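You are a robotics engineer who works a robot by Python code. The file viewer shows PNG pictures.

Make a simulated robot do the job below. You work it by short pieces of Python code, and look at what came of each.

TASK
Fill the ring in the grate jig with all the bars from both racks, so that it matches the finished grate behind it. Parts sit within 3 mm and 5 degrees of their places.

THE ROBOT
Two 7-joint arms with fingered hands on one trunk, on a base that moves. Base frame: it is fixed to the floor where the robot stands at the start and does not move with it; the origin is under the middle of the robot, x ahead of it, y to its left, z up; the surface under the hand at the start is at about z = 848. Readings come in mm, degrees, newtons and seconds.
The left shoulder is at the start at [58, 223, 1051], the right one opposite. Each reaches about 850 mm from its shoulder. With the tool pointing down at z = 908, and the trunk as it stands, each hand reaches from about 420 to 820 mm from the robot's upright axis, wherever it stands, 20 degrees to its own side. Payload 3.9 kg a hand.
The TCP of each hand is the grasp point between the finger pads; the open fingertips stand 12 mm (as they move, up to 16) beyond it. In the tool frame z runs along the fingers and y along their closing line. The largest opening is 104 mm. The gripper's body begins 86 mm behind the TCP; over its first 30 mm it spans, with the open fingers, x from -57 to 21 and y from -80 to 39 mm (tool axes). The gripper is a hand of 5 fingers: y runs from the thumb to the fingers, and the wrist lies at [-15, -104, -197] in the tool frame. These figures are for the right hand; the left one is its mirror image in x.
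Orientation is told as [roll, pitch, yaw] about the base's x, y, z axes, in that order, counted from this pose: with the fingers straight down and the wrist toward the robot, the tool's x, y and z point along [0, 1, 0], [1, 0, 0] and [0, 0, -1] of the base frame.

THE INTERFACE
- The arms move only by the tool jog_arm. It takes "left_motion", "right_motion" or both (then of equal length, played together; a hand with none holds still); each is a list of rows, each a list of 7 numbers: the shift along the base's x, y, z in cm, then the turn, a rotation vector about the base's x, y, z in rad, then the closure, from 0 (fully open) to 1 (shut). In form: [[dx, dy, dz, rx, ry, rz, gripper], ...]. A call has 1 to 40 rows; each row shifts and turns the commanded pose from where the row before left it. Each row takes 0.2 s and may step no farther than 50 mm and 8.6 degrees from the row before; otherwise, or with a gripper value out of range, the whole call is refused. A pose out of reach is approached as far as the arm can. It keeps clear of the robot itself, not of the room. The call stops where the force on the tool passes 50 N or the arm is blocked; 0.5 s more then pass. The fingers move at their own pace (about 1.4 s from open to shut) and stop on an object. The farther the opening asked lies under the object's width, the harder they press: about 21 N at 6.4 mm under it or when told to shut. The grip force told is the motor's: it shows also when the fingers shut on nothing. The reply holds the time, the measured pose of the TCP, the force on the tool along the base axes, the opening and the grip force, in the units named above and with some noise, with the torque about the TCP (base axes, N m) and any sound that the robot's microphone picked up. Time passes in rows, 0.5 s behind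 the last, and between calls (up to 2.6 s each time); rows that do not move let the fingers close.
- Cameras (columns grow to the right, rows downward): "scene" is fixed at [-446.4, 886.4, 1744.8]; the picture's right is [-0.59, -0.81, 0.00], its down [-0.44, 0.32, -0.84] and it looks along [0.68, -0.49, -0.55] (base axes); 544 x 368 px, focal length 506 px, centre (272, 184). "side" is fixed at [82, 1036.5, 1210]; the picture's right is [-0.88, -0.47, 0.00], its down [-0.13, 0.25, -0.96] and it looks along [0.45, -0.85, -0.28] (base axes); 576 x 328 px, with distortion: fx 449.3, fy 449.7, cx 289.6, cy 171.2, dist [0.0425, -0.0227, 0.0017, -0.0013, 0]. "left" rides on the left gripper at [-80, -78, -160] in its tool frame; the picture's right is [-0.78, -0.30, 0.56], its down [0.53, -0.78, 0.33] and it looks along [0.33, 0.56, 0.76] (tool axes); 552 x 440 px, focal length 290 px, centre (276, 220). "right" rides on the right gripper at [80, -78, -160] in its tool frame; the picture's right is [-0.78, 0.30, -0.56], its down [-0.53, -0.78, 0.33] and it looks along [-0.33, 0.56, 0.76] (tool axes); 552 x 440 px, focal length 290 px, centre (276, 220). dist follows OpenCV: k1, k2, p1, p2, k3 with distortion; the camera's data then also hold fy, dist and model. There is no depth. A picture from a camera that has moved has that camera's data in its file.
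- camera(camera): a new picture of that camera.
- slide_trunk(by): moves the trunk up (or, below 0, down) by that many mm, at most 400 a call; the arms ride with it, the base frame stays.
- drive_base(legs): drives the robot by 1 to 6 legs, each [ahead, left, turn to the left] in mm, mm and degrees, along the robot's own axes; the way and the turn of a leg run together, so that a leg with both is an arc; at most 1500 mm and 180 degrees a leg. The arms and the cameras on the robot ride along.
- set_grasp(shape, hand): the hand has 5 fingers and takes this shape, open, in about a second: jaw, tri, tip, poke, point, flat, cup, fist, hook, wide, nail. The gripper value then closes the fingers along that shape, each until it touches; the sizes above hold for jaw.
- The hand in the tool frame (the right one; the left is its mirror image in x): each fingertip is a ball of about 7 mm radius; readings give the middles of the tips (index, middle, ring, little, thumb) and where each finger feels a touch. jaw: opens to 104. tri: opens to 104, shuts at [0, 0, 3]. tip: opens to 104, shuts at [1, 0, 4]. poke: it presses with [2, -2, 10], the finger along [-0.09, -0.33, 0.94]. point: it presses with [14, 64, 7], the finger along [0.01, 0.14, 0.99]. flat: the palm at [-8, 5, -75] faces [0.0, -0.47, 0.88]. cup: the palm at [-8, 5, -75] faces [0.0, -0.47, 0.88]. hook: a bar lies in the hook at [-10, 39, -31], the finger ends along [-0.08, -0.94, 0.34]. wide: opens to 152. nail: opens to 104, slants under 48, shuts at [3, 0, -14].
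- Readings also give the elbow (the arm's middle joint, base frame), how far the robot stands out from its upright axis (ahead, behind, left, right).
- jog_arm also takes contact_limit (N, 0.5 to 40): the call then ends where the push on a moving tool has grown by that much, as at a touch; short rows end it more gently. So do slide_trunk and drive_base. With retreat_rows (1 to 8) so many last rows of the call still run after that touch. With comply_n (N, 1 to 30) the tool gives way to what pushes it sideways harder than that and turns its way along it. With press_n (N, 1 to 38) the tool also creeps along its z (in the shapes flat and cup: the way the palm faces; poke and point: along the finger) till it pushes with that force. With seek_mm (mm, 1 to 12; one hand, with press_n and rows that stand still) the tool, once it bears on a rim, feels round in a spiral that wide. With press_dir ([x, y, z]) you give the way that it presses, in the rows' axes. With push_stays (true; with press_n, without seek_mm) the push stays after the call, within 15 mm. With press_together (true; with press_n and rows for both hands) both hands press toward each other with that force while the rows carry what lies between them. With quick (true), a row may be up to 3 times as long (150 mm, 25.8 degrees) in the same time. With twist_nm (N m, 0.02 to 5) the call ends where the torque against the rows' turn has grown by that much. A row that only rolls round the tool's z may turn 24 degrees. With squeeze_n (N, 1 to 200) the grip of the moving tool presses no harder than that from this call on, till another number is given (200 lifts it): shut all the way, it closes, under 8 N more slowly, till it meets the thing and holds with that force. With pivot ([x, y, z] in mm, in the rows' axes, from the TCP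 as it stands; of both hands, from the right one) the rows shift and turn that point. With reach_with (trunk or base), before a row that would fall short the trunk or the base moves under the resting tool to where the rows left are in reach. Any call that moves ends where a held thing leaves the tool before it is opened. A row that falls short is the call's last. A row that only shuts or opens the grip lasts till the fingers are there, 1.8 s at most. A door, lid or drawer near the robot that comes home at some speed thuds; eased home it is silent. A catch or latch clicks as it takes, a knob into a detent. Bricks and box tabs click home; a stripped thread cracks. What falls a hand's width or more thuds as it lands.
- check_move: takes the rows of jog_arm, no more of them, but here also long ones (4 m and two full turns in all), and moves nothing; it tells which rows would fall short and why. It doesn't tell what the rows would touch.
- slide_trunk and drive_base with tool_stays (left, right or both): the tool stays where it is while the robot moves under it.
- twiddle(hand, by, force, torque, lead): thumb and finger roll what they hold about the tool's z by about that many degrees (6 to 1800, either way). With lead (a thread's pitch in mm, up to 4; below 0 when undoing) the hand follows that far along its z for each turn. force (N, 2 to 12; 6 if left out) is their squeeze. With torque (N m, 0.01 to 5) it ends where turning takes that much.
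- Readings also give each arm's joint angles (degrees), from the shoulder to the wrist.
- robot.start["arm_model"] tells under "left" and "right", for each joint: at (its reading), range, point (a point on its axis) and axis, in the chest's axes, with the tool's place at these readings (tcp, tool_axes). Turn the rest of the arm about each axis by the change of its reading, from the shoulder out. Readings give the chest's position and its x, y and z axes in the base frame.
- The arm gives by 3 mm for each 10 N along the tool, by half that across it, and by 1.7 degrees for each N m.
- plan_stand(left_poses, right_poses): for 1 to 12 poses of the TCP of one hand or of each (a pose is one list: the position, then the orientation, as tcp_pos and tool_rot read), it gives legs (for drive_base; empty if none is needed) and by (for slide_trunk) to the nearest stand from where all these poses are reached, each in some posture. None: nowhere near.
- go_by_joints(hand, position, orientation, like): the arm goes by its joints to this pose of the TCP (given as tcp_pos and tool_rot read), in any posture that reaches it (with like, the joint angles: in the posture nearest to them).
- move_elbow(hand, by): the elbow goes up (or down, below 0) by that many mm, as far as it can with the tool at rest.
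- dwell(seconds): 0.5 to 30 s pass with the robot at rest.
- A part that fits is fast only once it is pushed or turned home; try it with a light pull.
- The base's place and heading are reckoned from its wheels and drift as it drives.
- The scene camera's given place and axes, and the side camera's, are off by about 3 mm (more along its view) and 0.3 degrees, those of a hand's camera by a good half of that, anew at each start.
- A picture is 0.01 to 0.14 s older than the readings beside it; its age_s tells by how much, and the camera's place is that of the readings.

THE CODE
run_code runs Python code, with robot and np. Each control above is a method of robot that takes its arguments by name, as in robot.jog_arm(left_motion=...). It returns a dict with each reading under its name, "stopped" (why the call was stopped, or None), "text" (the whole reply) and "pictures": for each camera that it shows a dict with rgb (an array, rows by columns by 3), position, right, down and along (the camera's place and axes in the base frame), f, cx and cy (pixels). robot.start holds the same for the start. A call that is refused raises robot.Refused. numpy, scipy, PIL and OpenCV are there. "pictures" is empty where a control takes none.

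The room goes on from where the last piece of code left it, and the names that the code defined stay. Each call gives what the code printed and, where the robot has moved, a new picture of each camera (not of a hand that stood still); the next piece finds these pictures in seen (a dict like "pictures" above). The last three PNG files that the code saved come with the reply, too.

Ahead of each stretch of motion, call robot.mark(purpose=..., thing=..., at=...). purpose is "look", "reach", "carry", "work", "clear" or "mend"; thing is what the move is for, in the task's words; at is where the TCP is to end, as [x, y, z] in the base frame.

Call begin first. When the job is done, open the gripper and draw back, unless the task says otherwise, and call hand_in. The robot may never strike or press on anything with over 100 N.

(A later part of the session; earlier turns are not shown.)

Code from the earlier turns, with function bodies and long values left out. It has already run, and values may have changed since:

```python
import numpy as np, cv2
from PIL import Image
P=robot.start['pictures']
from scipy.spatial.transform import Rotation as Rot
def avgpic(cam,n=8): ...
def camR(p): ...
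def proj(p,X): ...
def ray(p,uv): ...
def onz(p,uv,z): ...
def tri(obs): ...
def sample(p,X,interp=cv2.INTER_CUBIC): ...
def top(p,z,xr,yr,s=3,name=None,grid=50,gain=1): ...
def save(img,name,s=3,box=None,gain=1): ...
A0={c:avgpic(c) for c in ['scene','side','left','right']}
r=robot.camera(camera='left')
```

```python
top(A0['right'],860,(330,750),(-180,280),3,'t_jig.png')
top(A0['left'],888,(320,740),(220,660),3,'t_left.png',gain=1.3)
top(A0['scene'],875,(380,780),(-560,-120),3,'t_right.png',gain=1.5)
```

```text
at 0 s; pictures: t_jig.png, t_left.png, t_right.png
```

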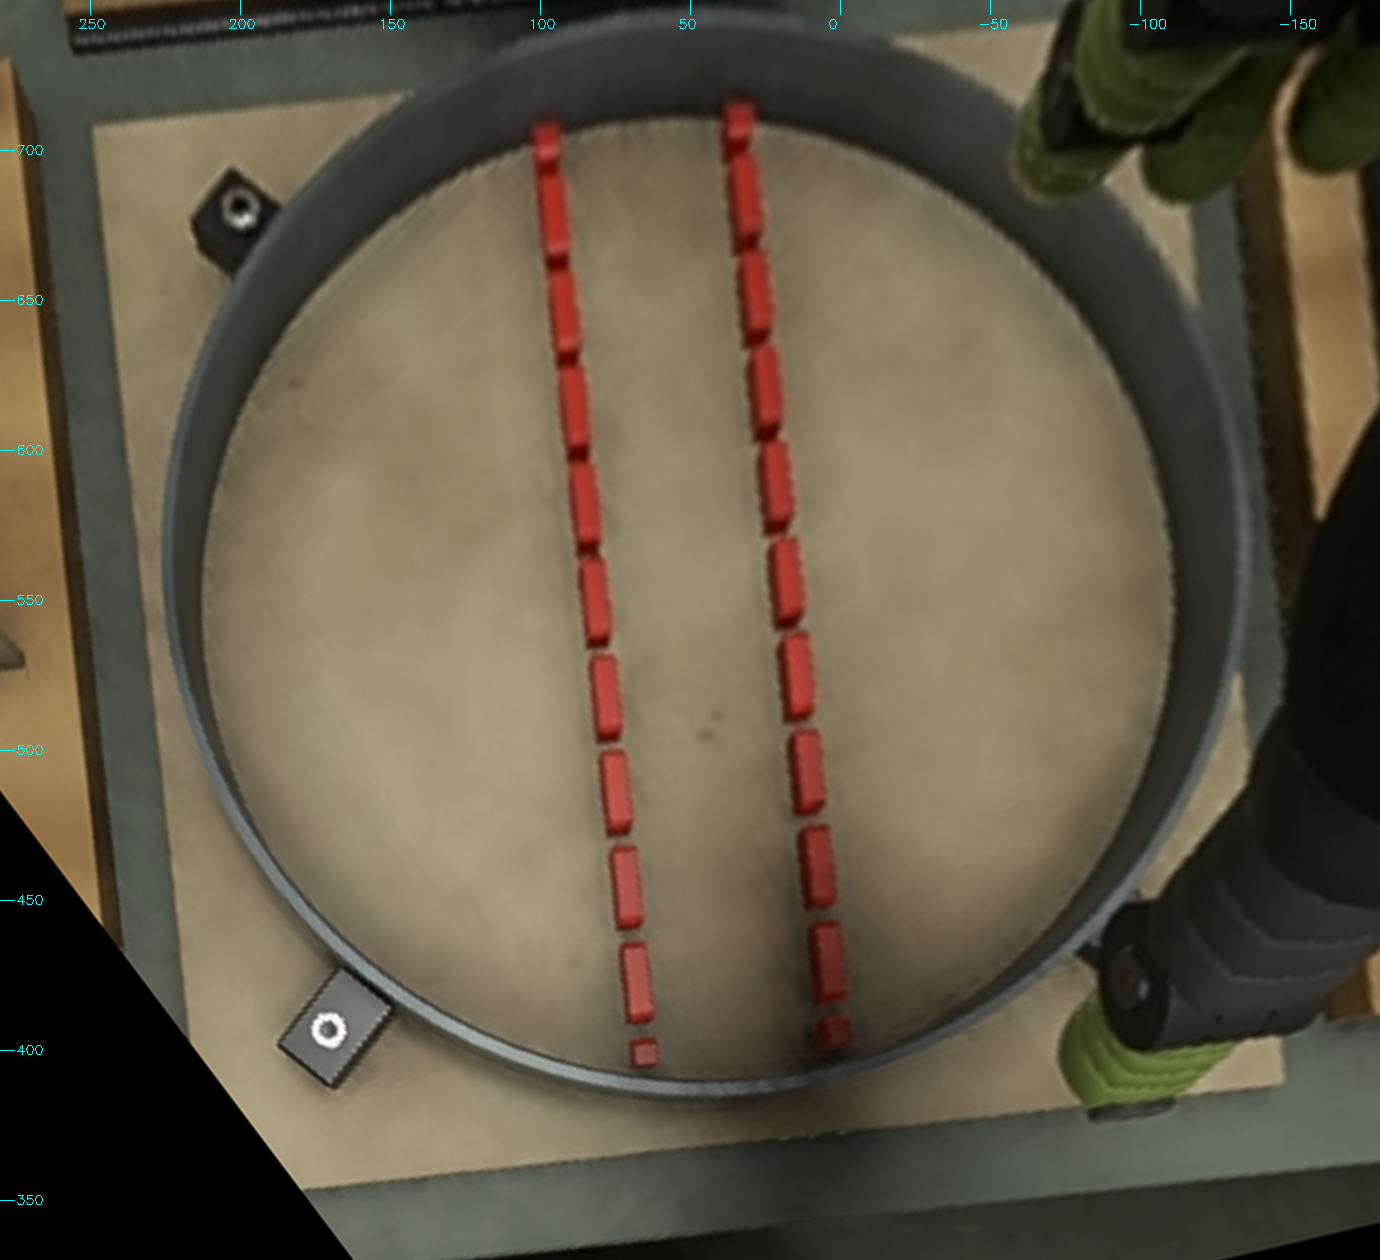

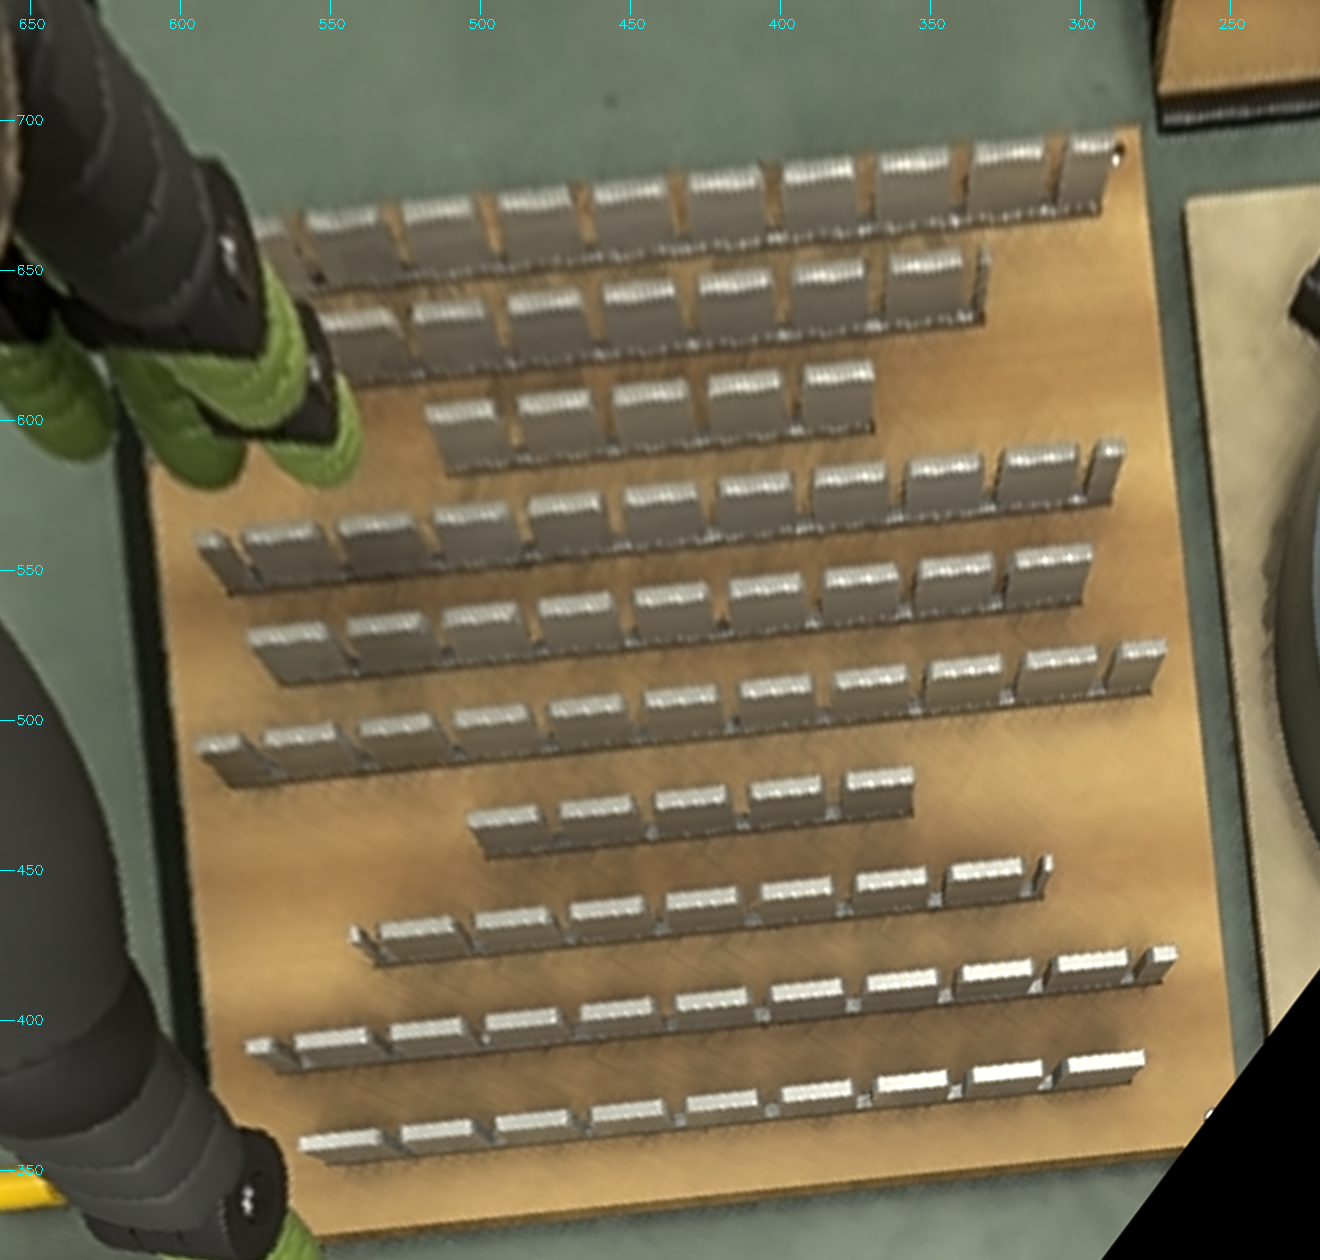

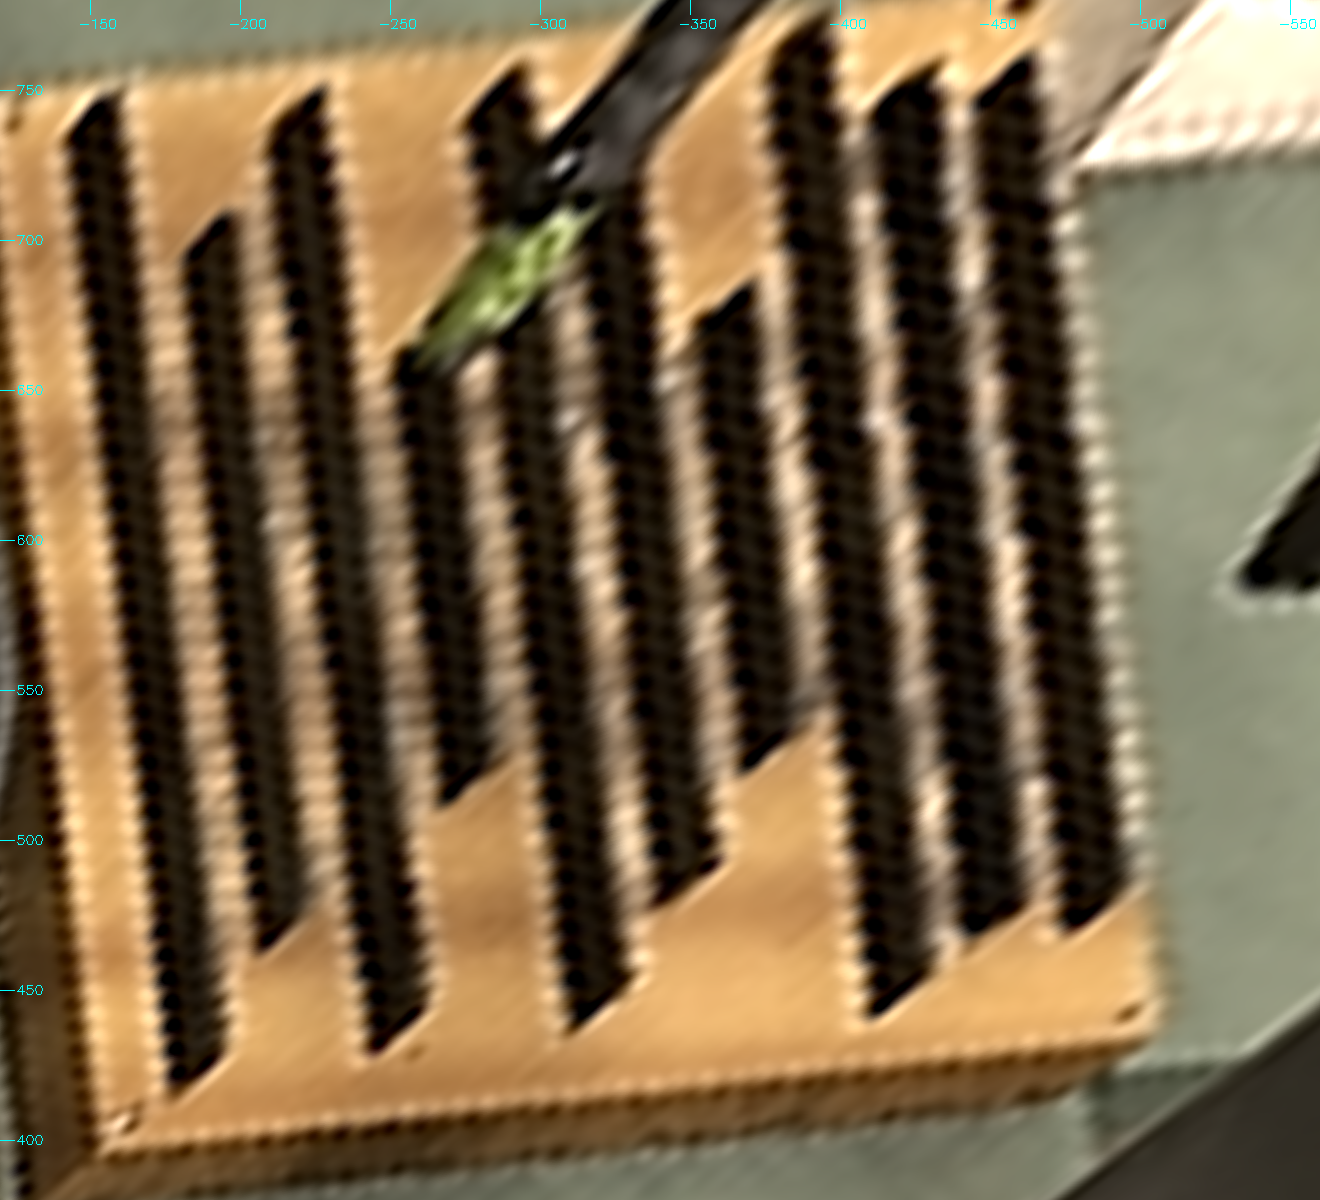

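```python
save(A0['right']['rgb'],'z1.png',12,(115,255,215,360),gain=1.3)
save(A0['side']['rgb'],'z2.png',10,(235,150,385,220),gain=1.8)
save(A0['left']['rgb'],'z3.png',10,(400,165,530,280),gain=1.3)
```

```text
at 0 s; pictures: z1.png, z2.png, z3.png
```

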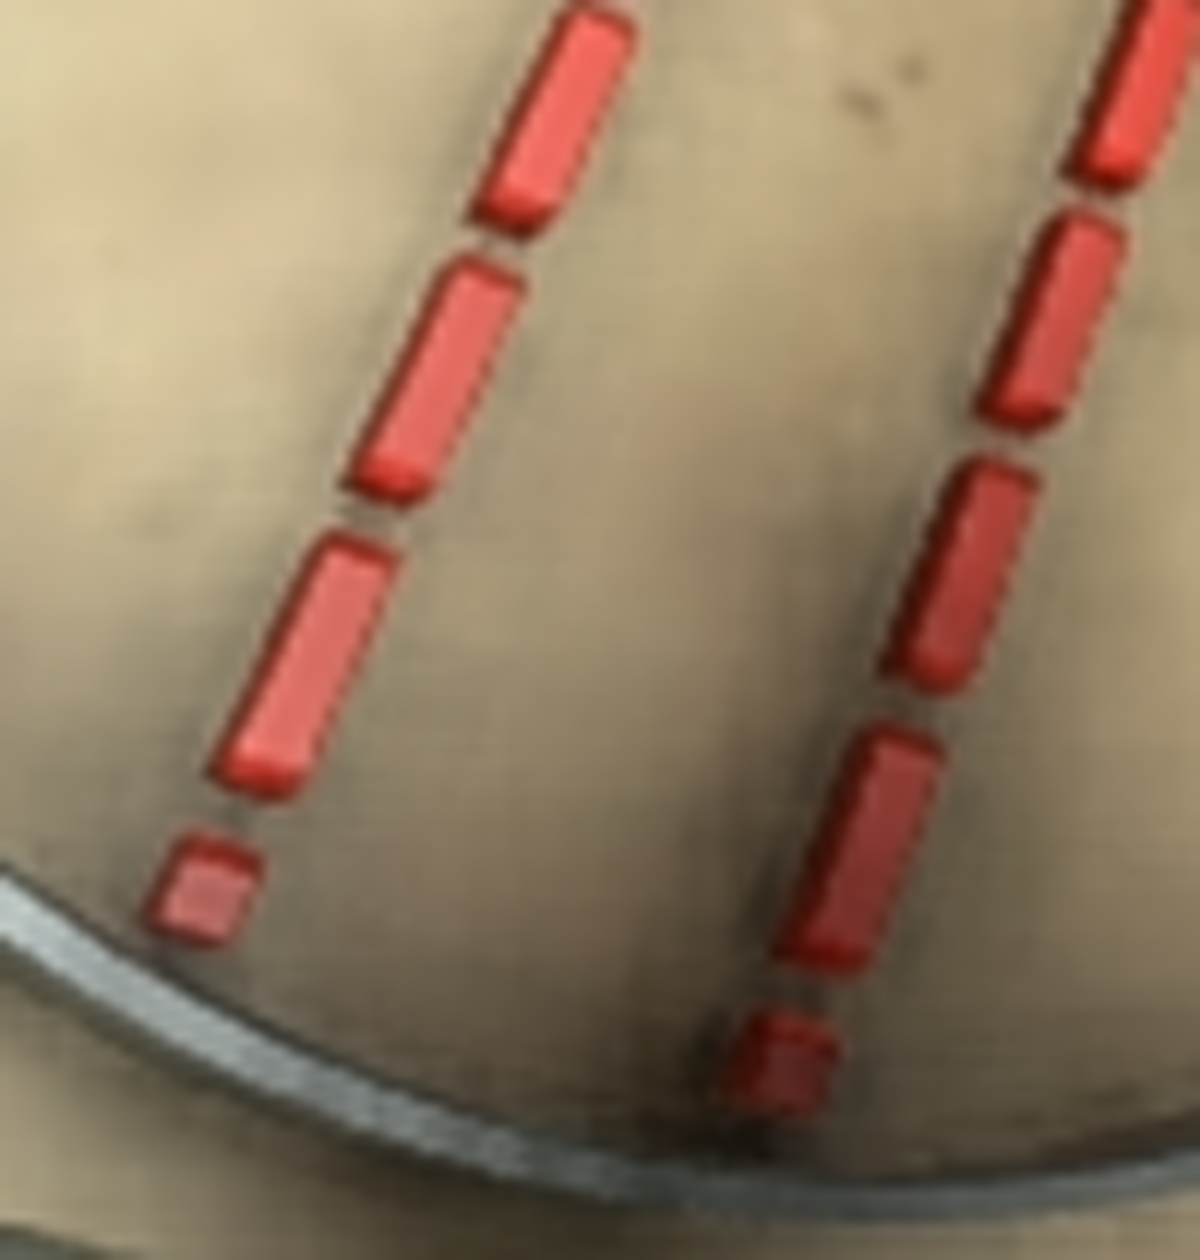

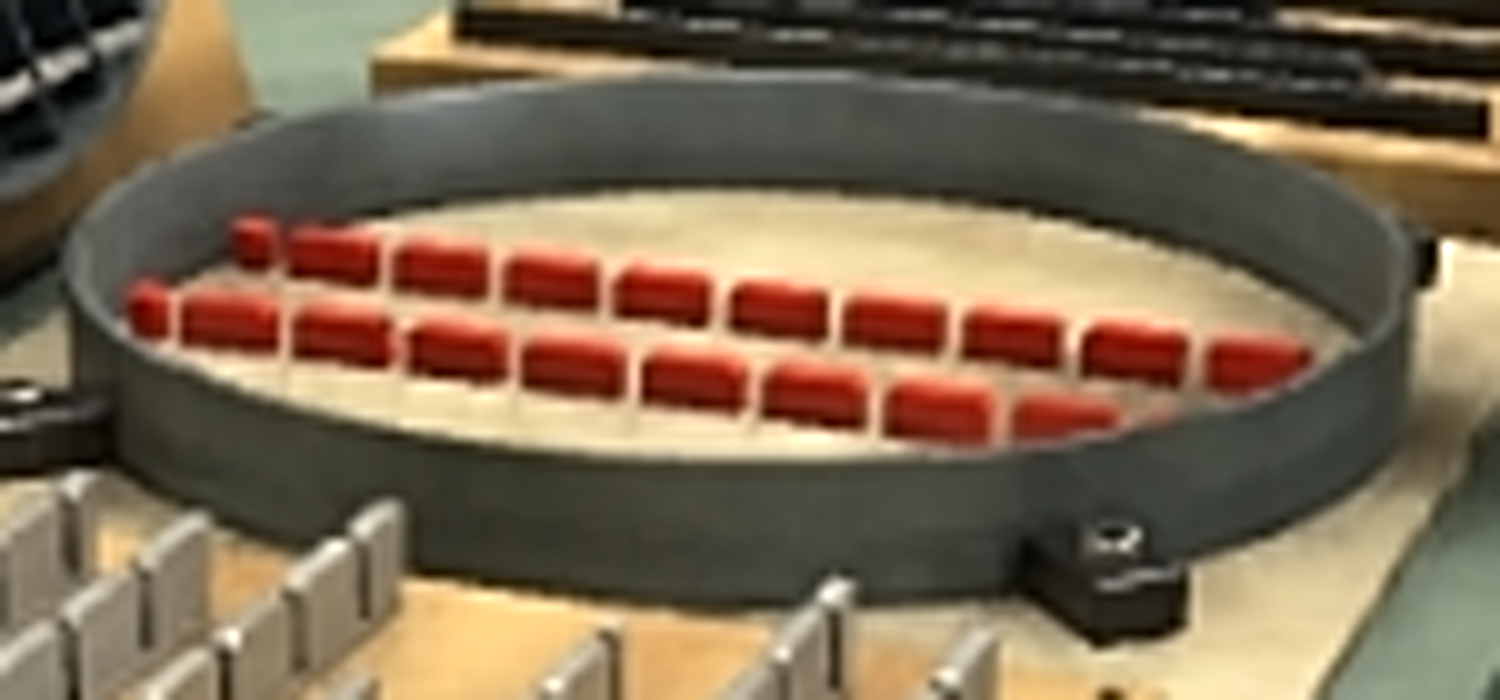

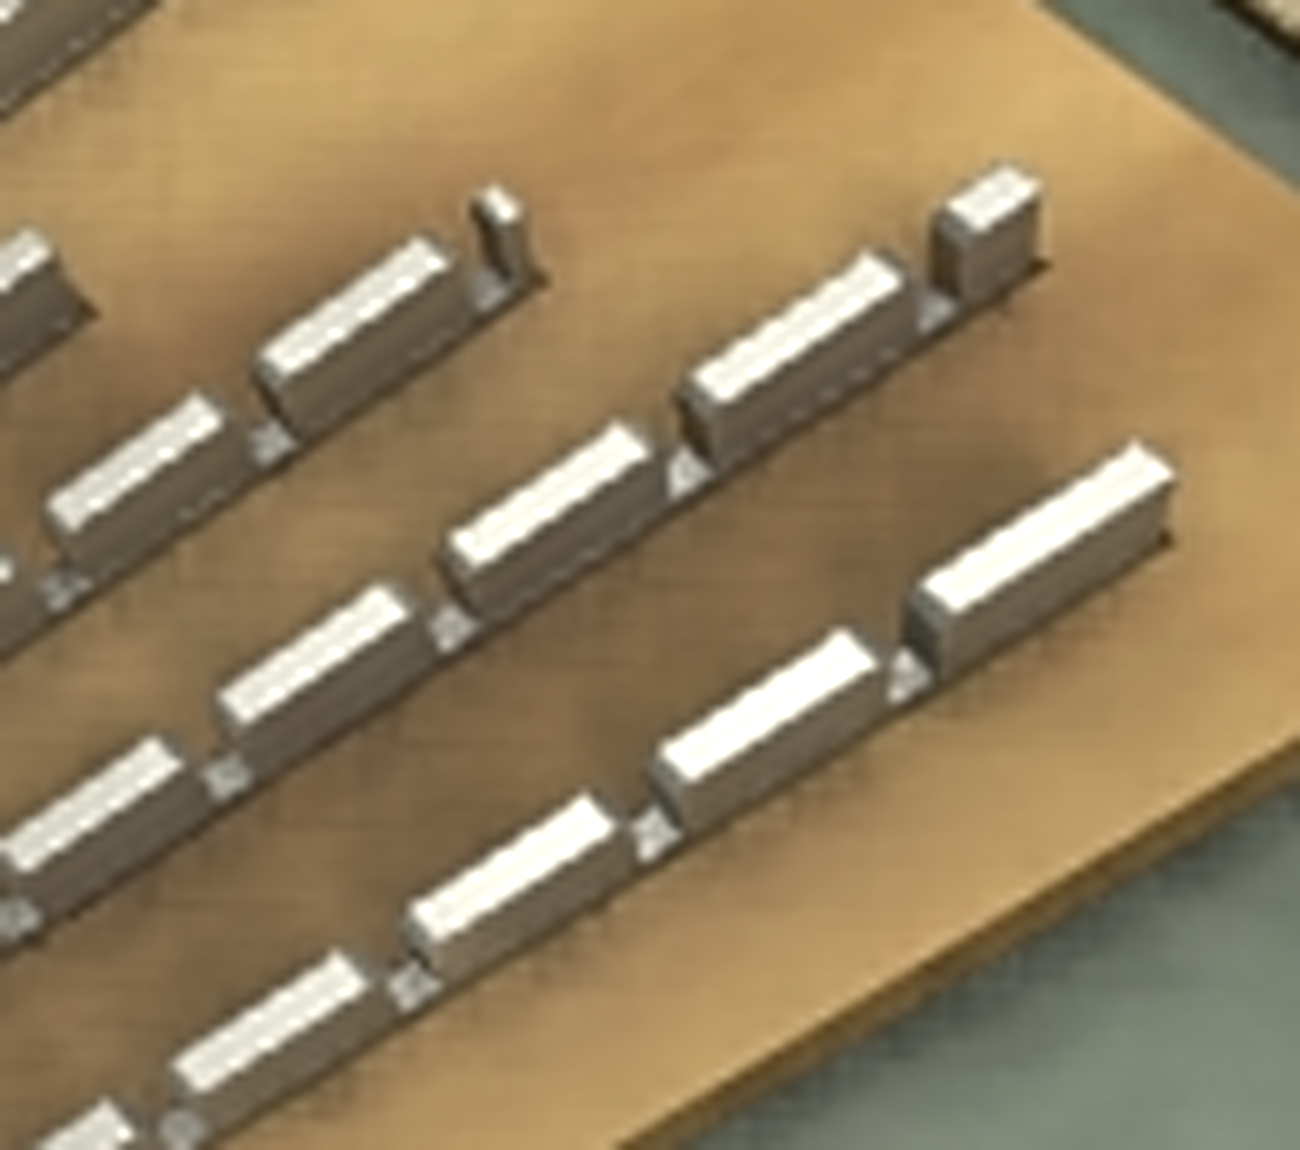

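```python
save(A0['right']['rgb'],'z4.png',6,(175,0,425,170),gain=1.8)
save(A0['right']['rgb'],'z5.png',10,(0,0,130,165),gain=1.4)
save(A0['right']['rgb'],'z6.png',9,(270,320,440,430),gain=1.8)
```

```text
at 0 s; pictures: z4.png, z5.png, z6.png
```

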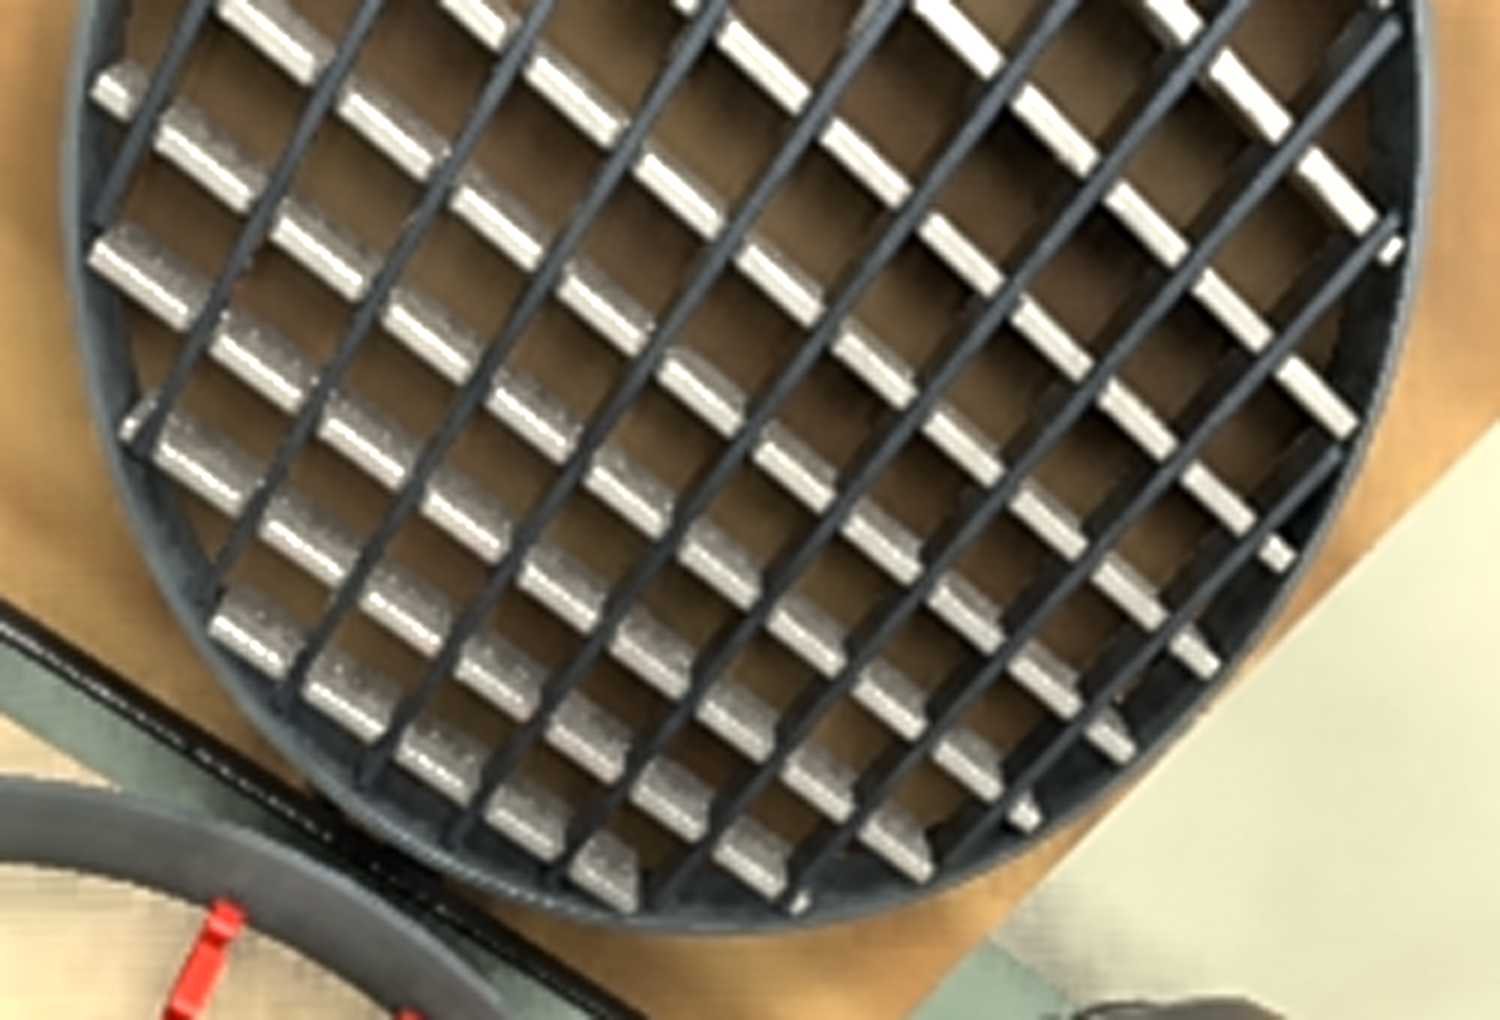

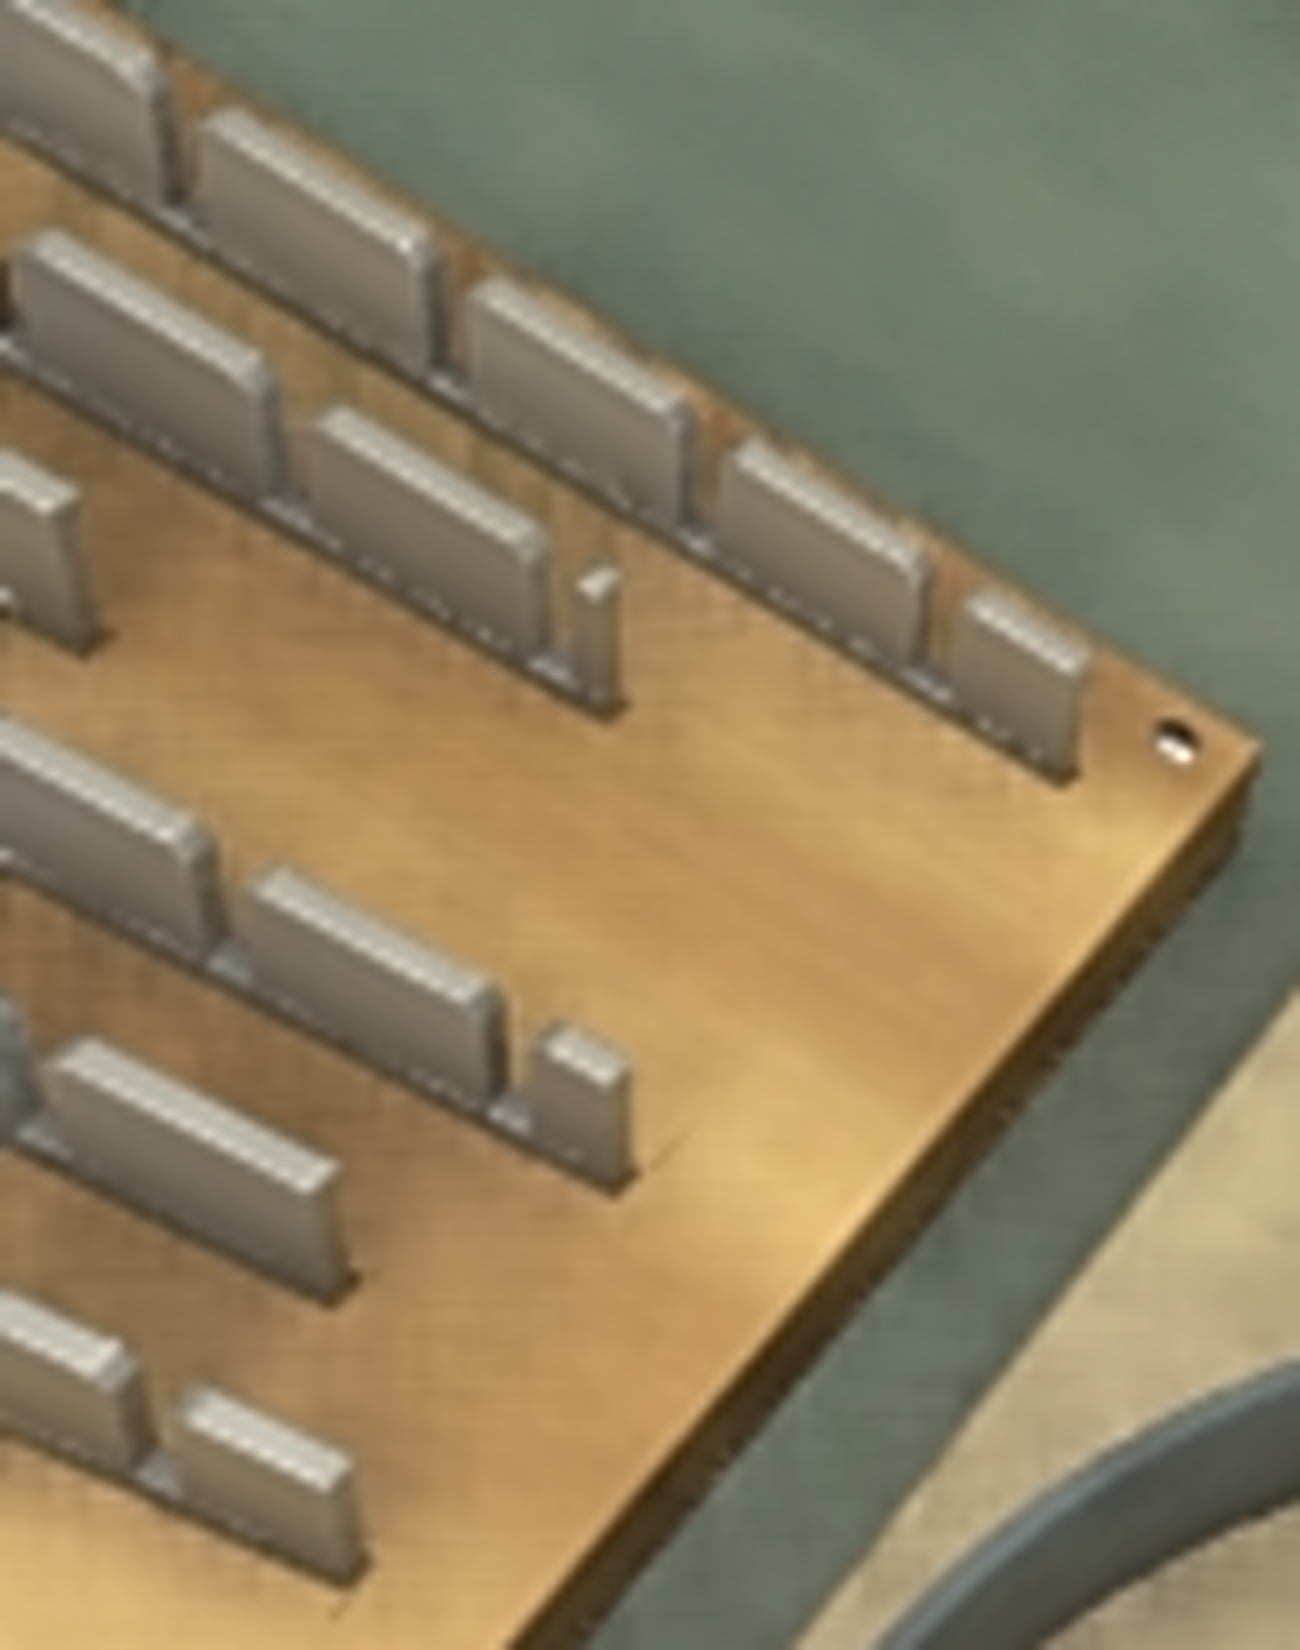

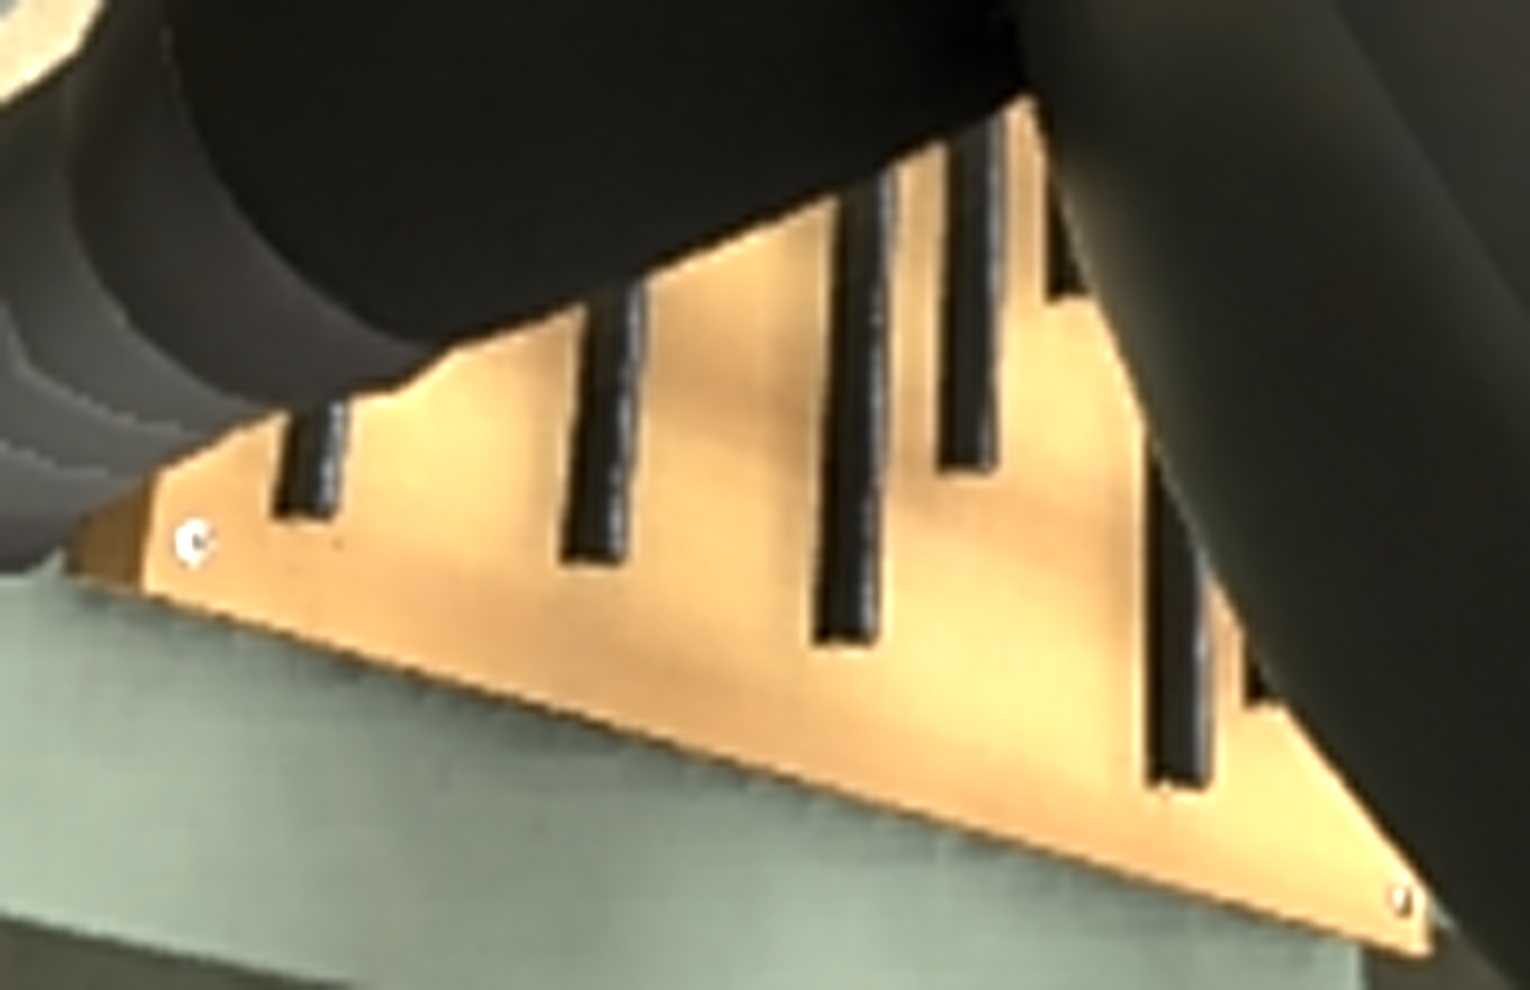

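```python
import os, time, importlib, scipy
print(os.cpu_count(), np.__version__, scipy.__version__, cv2.__version__)
print([m for m in dir(robot) if not m.startswith('_')])
def pose(x,y,z,yaw): return [x,y,z,0,0,yaw]
r=robot.plan_stand(left_poses=[pose(365,430,885,5.6),pose(680,445,885,5.6),pose(410,30,875,5.6),pose(697,60,875,5.6),pose(410,30,950,5.6),pose(697,60,950,5.6),pose(680,445,950,5.6),pose(365,430,950,5.6)],
  right_poses=[pose(580,-170,875,95.6),pose(615,-480,875,95.6),pose(540,190,875,95.6),pose(567,-96,875,95.6),pose(540,190,940,95.6),pose(615,-480,940,95.6)])
print(r)
```

```text
2 2.3.5 1.16.1 4.12.0
['Refused', 'start']
{'stopped': None, 'text': 'legs: [[150.0, 0.0, 0.0], [0.0, 0.0, 15.0]]\nby: 100.0', 'legs': [[150.0, 0.0, 0.0], [0.0, 0.0, 15.0]], 'by': 100.0, 'pictures': {}}
at 0 s; pictures: scene, side
```

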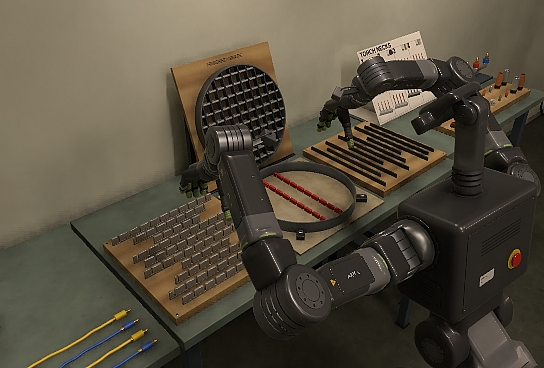

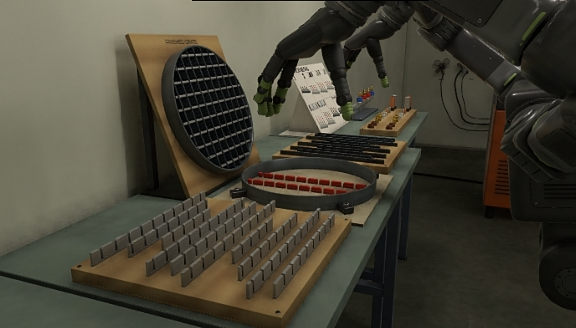

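```python
LP=[pose(365,430,885,5.6),pose(680,445,885,5.6),pose(410,30,875,5.6),pose(697,60,875,5.6),pose(410,30,950,5.6),pose(697,60,950,5.6),pose(680,445,950,5.6),pose(365,430,950,5.6),pose(553,47,875,5.6)]
RP=[pose(580,-170,875,95.6),pose(615,-480,875,95.6),pose(540,190,875,95.6),pose(567,-96,875,95.6),pose(540,190,940,95.6),pose(615,-480,940,95.6),pose(553,47,875,95.6)]
for p in LP: print('L',p,robot.plan_stand(left_poses=[p])['text'].replace('\n',' '))
for p in RP: print('R',p,robot.plan_stand(right_poses=[p])['text'].replace('\n',' '))
print('allL',robot.plan_stand(left_poses=LP)['text'])
print('allR',robot.plan_stand(right_poses=RP)['text'])
R0=np.array([[0,1,0],[1,0,0],[0,0,-1.]]).T
def toolR(rpy): return Rot.from_euler('xyz',rpy,degrees=True).as_matrix()@R0
def chk(hand,cur,poses):
    rows=[]; p=np.array(cur[:3],float); R=toolR(cur[3:])
    for q in poses:
        R2=toolR(q[3:]); rows.append(list((np.array(q[:3])-p)/10)+list(Rot.from_matrix(R2@R.T).as_rotvec())+[0.8]); p=np.array(q[:3],float); R=R2
    return robot.check_move(**{hand+'_motion':rows})['text']
S=robot.start
curL=list(S['left_tcp_pos'])+list(S['left_tool_rot']); curR=list(S['right_tcp_pos'])+list(S['right_tool_rot'])
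for p in LP: print('L',p,chk('left',curL,[p]))
for p in RP: print('R',p,chk('right',curR,[p]))
```

```text
L [365, 430, 885, 0, 0, 5.6] legs: [] by: 0.0
L [680, 445, 885, 0, 0, 5.6] legs: [[75.0, 0.0, 0.0]] by: 0.0
L [410, 30, 875, 0, 0, 5.6] legs: [] by: 0.0
L [697, 60, 875, 0, 0, 5.6] legs: [[75.0, 0.0, 0.0]] by: 0.0
L [410, 30, 950, 0, 0, 5.6] legs: [] by: 0.0
L [697, 60, 950, 0, 0, 5.6] legs: [[75.0, -75.0, 0.0]] by: 0.0
L [680, 445, 950, 0, 0, 5.6] legs: [[75.0, 0.0, 0.0]] by: 0.0
L [365, 430, 950, 0, 0, 5.6] legs: [] by: 0.0
L [553, 47, 875, 0, 0, 5.6] legs: [] by: 0.0
R [580, -170, 875, 0, 0, 95.6] legs: [[75.0, 0.0, 0.0]] by: 0.0
R [615, -480, 875, 0, 0, 95.6] legs: [[150.0, -150.0, 0.0]] by: 0.0
R [540, 190, 875, 0, 0, 95.6] legs: [[75.0, 75.0, 0.0]] by: 0.0
R [567, -96, 875, 0, 0, 95.6] legs: [] by: -100.0
R [540, 190, 940, 0, 0, 95.6] legs: [[75.0, 75.0, 0.0]] by: 0.0
R [615, -480, 940, 0, 0, 95.6] legs: [[150.0, -150.0, 0.0]] by: 0.0
R [553, 47, 875, 0, 0, 95.6] legs: [[75.0, 0.0, 0.0]] by: 0.0
allL legs: [[150.0, 0.0, 0.0]]
by: 200.0
allR legs: [[225.0, -75.0, 0.0]]
by: 0.0
L [365, 430, 885, 0, 0, 5.6] every row is in reach
left fingertips at the last pose, as now bent (base frame): [[424.0, 427.0, 883.0], [423.0, 445.0, 882.0], [422.0, 462.0, 886.0], [418.0, 476.0, 905.0], [307.0, 422.0, 884.0]]
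L [680, 445, 885, 0, 0, 5.6] every row is in reach
left fingertips at the last pose, as now bent (base frame): [[739.0, 442.0, 883.0], [738.0, 460.0, 882.0], [737.0, 477.0, 886.0], [733.0, 491.0, 905.0], [622.0, 437.0, 884.0]]
L [410, 30, 875, 0, 0, 5.6] left hand would fall short: row 1 (row 1: joint 1, 2 at its end (1 is at the shoulder); short by 60.0 mm and 1.0 degrees; another posture of the arm reaches the last pose; with reach_with the robot looks for a place from which the rows are in reach)
left fingertips at the last pose, as now bent (base frame): [[469.0, 27.0, 873.0], [468.0, 45.0, 872.0], [467.0, 62.0, 876.0], [463.0, 76.0, 895.0], [352.0, 22.0, 874.0]]
L [697, 60, 875, 0, 0, 5.6] left hand would fall short: row 1 (row 1: joint 1, 2 at its end (1 is at the shoulder); short by 119.0 mm and 1.0 degrees; another posture of the arm reaches the last pose; with reach_with the robot looks for a place from which the rows are in reach)
left fingertips at the last pose, as now bent (base frame): [[756.0, 57.0, 873.0], [755.0, 75.0, 872.0], [754.0, 92.0, 876.0], [750.0, 106.0, 895.0], [639.0, 52.0, 874.0]]
L [410, 30, 950, 0, 0, 5.6] left hand would fall short: row 1 (row 1: joint 2 at its end (1 is at the shoulder); short by 54.0 mm and 1.0 degrees; another posture of the arm reaches the last pose; with reach_with the robot looks for a place from which the rows are in reach)
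left fingertips at the last pose, as now bent (base frame): [[469.0, 27.0, 948.0], [468.0, 45.0, 947.0], [467.0, 62.0, 951.0], [463.0, 76.0, 970.0], [352.0, 22.0, 949.0]]
L [697, 60, 950, 0, 0, 5.6] left hand would fall short: row 1 (row 1: joint 2 at its end (1 is at the shoulder); short by 121.0 mm and 1.0 degrees; another posture of the arm reaches the last pose; with reach_with the robot looks for a place from which the rows are in reach)
left fingertips at the last pose, as now bent (base frame): [[756.0, 57.0, 948.0], [755.0, 75.0, 947.0], [754.0, 92.0, 951.0], [750.0, 106.0, 970.0], [639.0, 52.0, 949.0]]
L [680, 445, 950, 0, 0, 5.6] every row is in reach
left fingertips at the last pose, as now bent (base frame): [[739.0, 442.0, 948.0], [738.0, 460.0, 947.0], [737.0, 477.0, 951.0], [733.0, 491.0, 970.0], [622.0, 437.0, 949.0]]
L [365, 430, 950, 0, 0, 5.6] every row is in reach
left fingertips at the last pose, as now bent (base frame): [[424.0, 427.0, 948.0], [423.0, 445.0, 947.0], [422.0, 462.0, 951.0], [418.0, 476.0, 970.0], [307.0, 422.0, 949.0]]
L [553, 47, 875, 0, 0, 5.6] left hand would fall short: row 1 (row 1: joint 1, 2 at its end (1 is at the shoulder); short by 58.0 mm and 1.0 degrees; another posture of the arm reaches the last pose; with reach_with the robot looks for a place from which the rows are in reach)
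left fingertips at the last pose, as now bent (base frame): [[612.0, 44.0, 873.0], [611.0, 62.0, 872.0], [610.0, 79.0, 876.0], [606.0, 93.0, 895.0], [495.0, 39.0, 874.0]]
R [580, -170, 875, 0, 0, 95.6] right hand would fall short: row 1 (row 1: joint 7 at its end (1 is at the shoulder); short by 150.0 mm and 41.0 degrees; another posture of the arm reaches the last pose; with reach_with the robot looks for a place from which the rows are in reach)
right fingertips at the last pose, as now bent (base frame): [[568.0, -114.0, 873.0], [585.0, -112.0, 872.0], [602.0, -110.0, 876.0], [617.0, -110.0, 895.0], [586.0, -230.0, 874.0]]
R [615, -480, 875, 0, 0, 95.6] right hand would fall short: row 1 (row 1: joint 7 at its end (1 is at the shoulder); short by 331.0 mm and 53.0 degrees; no clear posture reaches the last pose from here; it does with the base 100.0 mm ahead and 0.0 to the left and the trunk moved by -150.0; it does with the tool turned by [-19.0, -23.0, 0.0] degrees about the base axes; with reach_with the robot looks for a place from which the rows are in reach)
right fingertips at the last pose, as now bent (base frame): [[603.0, -424.0, 873.0], [620.0, -422.0, 872.0], [637.0, -420.0, 876.0], [652.0, -420.0, 895.0], [621.0, -540.0, 874.0]]
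R [540, 190, 875, 0, 0, 95.6] right hand would fall short: row 1 (row 1: joint 7 at its end (1 is at the shoulder); short by 89.0 mm and 28.0 degrees; another posture of the arm reaches the last pose; with reach_with the robot looks for a place from which the rows are in reach)
right fingertips at the last pose, as now bent (base frame): [[528.0, 246.0, 873.0], [545.0, 248.0, 872.0], [562.0, 250.0, 876.0], [577.0, 250.0, 895.0], [546.0, 130.0, 874.0]]
R [567, -96, 875, 0, 0, 95.6] right hand would fall short: row 1 (row 1: joint 7 at its end (1 is at the shoulder); short by 120.0 mm and 38.0 degrees; another posture of the arm reaches the last pose; with reach_with the robot looks for a place from which the rows are in reach)
right fingertips at the last pose, as now bent (base frame): [[555.0, -40.0, 873.0], [572.0, -38.0, 872.0], [589.0, -36.0, 876.0], [604.0, -36.0, 895.0], [573.0, -156.0, 874.0]]
R [540, 190, 940, 0, 0, 95.6] right hand would fall short: row 1 (row 1: joint 7 at its end (1 is at the shoulder); short by 77.0 mm and 29.0 degrees; another posture of the arm reaches the last pose; with reach_with the robot looks for a place from which the rows are in reach)
right fingertips at the last pose, as now bent (base frame): [[528.0, 246.0, 938.0], [545.0, 248.0, 937.0], [562.0, 250.0, 941.0], [577.0, 250.0, 960.0], [546.0, 130.0, 939.0]]
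R [615, -480, 940, 0, 0, 95.6] right hand would fall short: row 1 (row 1: joint 7 at its end (1 is at the shoulder); short by 319.0 mm and 53.0 degrees; no clear posture reaches the last pose from here; it does with the base 200.0 mm ahead and 0.0 to the left; it does with the tool turned by [-19.0, -23.0, 0.0] degrees about the base axes; with reach_with the robot looks for a place from which the rows are in reach)
right fingertips at the last pose, as now bent (base frame): [[603.0, -424.0, 938.0], [620.0, -422.0, 937.0], [637.0, -420.0, 941.0], [652.0, -420.0, 960.0], [621.0, -540.0, 939.0]]
R [553, 47, 875, 0, 0, 95.6] right hand would fall short: row 1 (row 1: joint 7 at its end (1 is at the shoulder); short by 89.0 mm and 32.0 degrees; another posture of the arm reaches the last pose; with reach_with the robot looks for a place from which the rows are in reach)
right fingertips at the last pose, as now bent (base frame): [[541.0, 103.0, 873.0], [558.0, 105.0, 872.0], [575.0, 107.0, 876.0], [590.0, 107.0, 895.0], [559.0, -13.0, 874.0]]
at 0 s; pictures: scene, side
```

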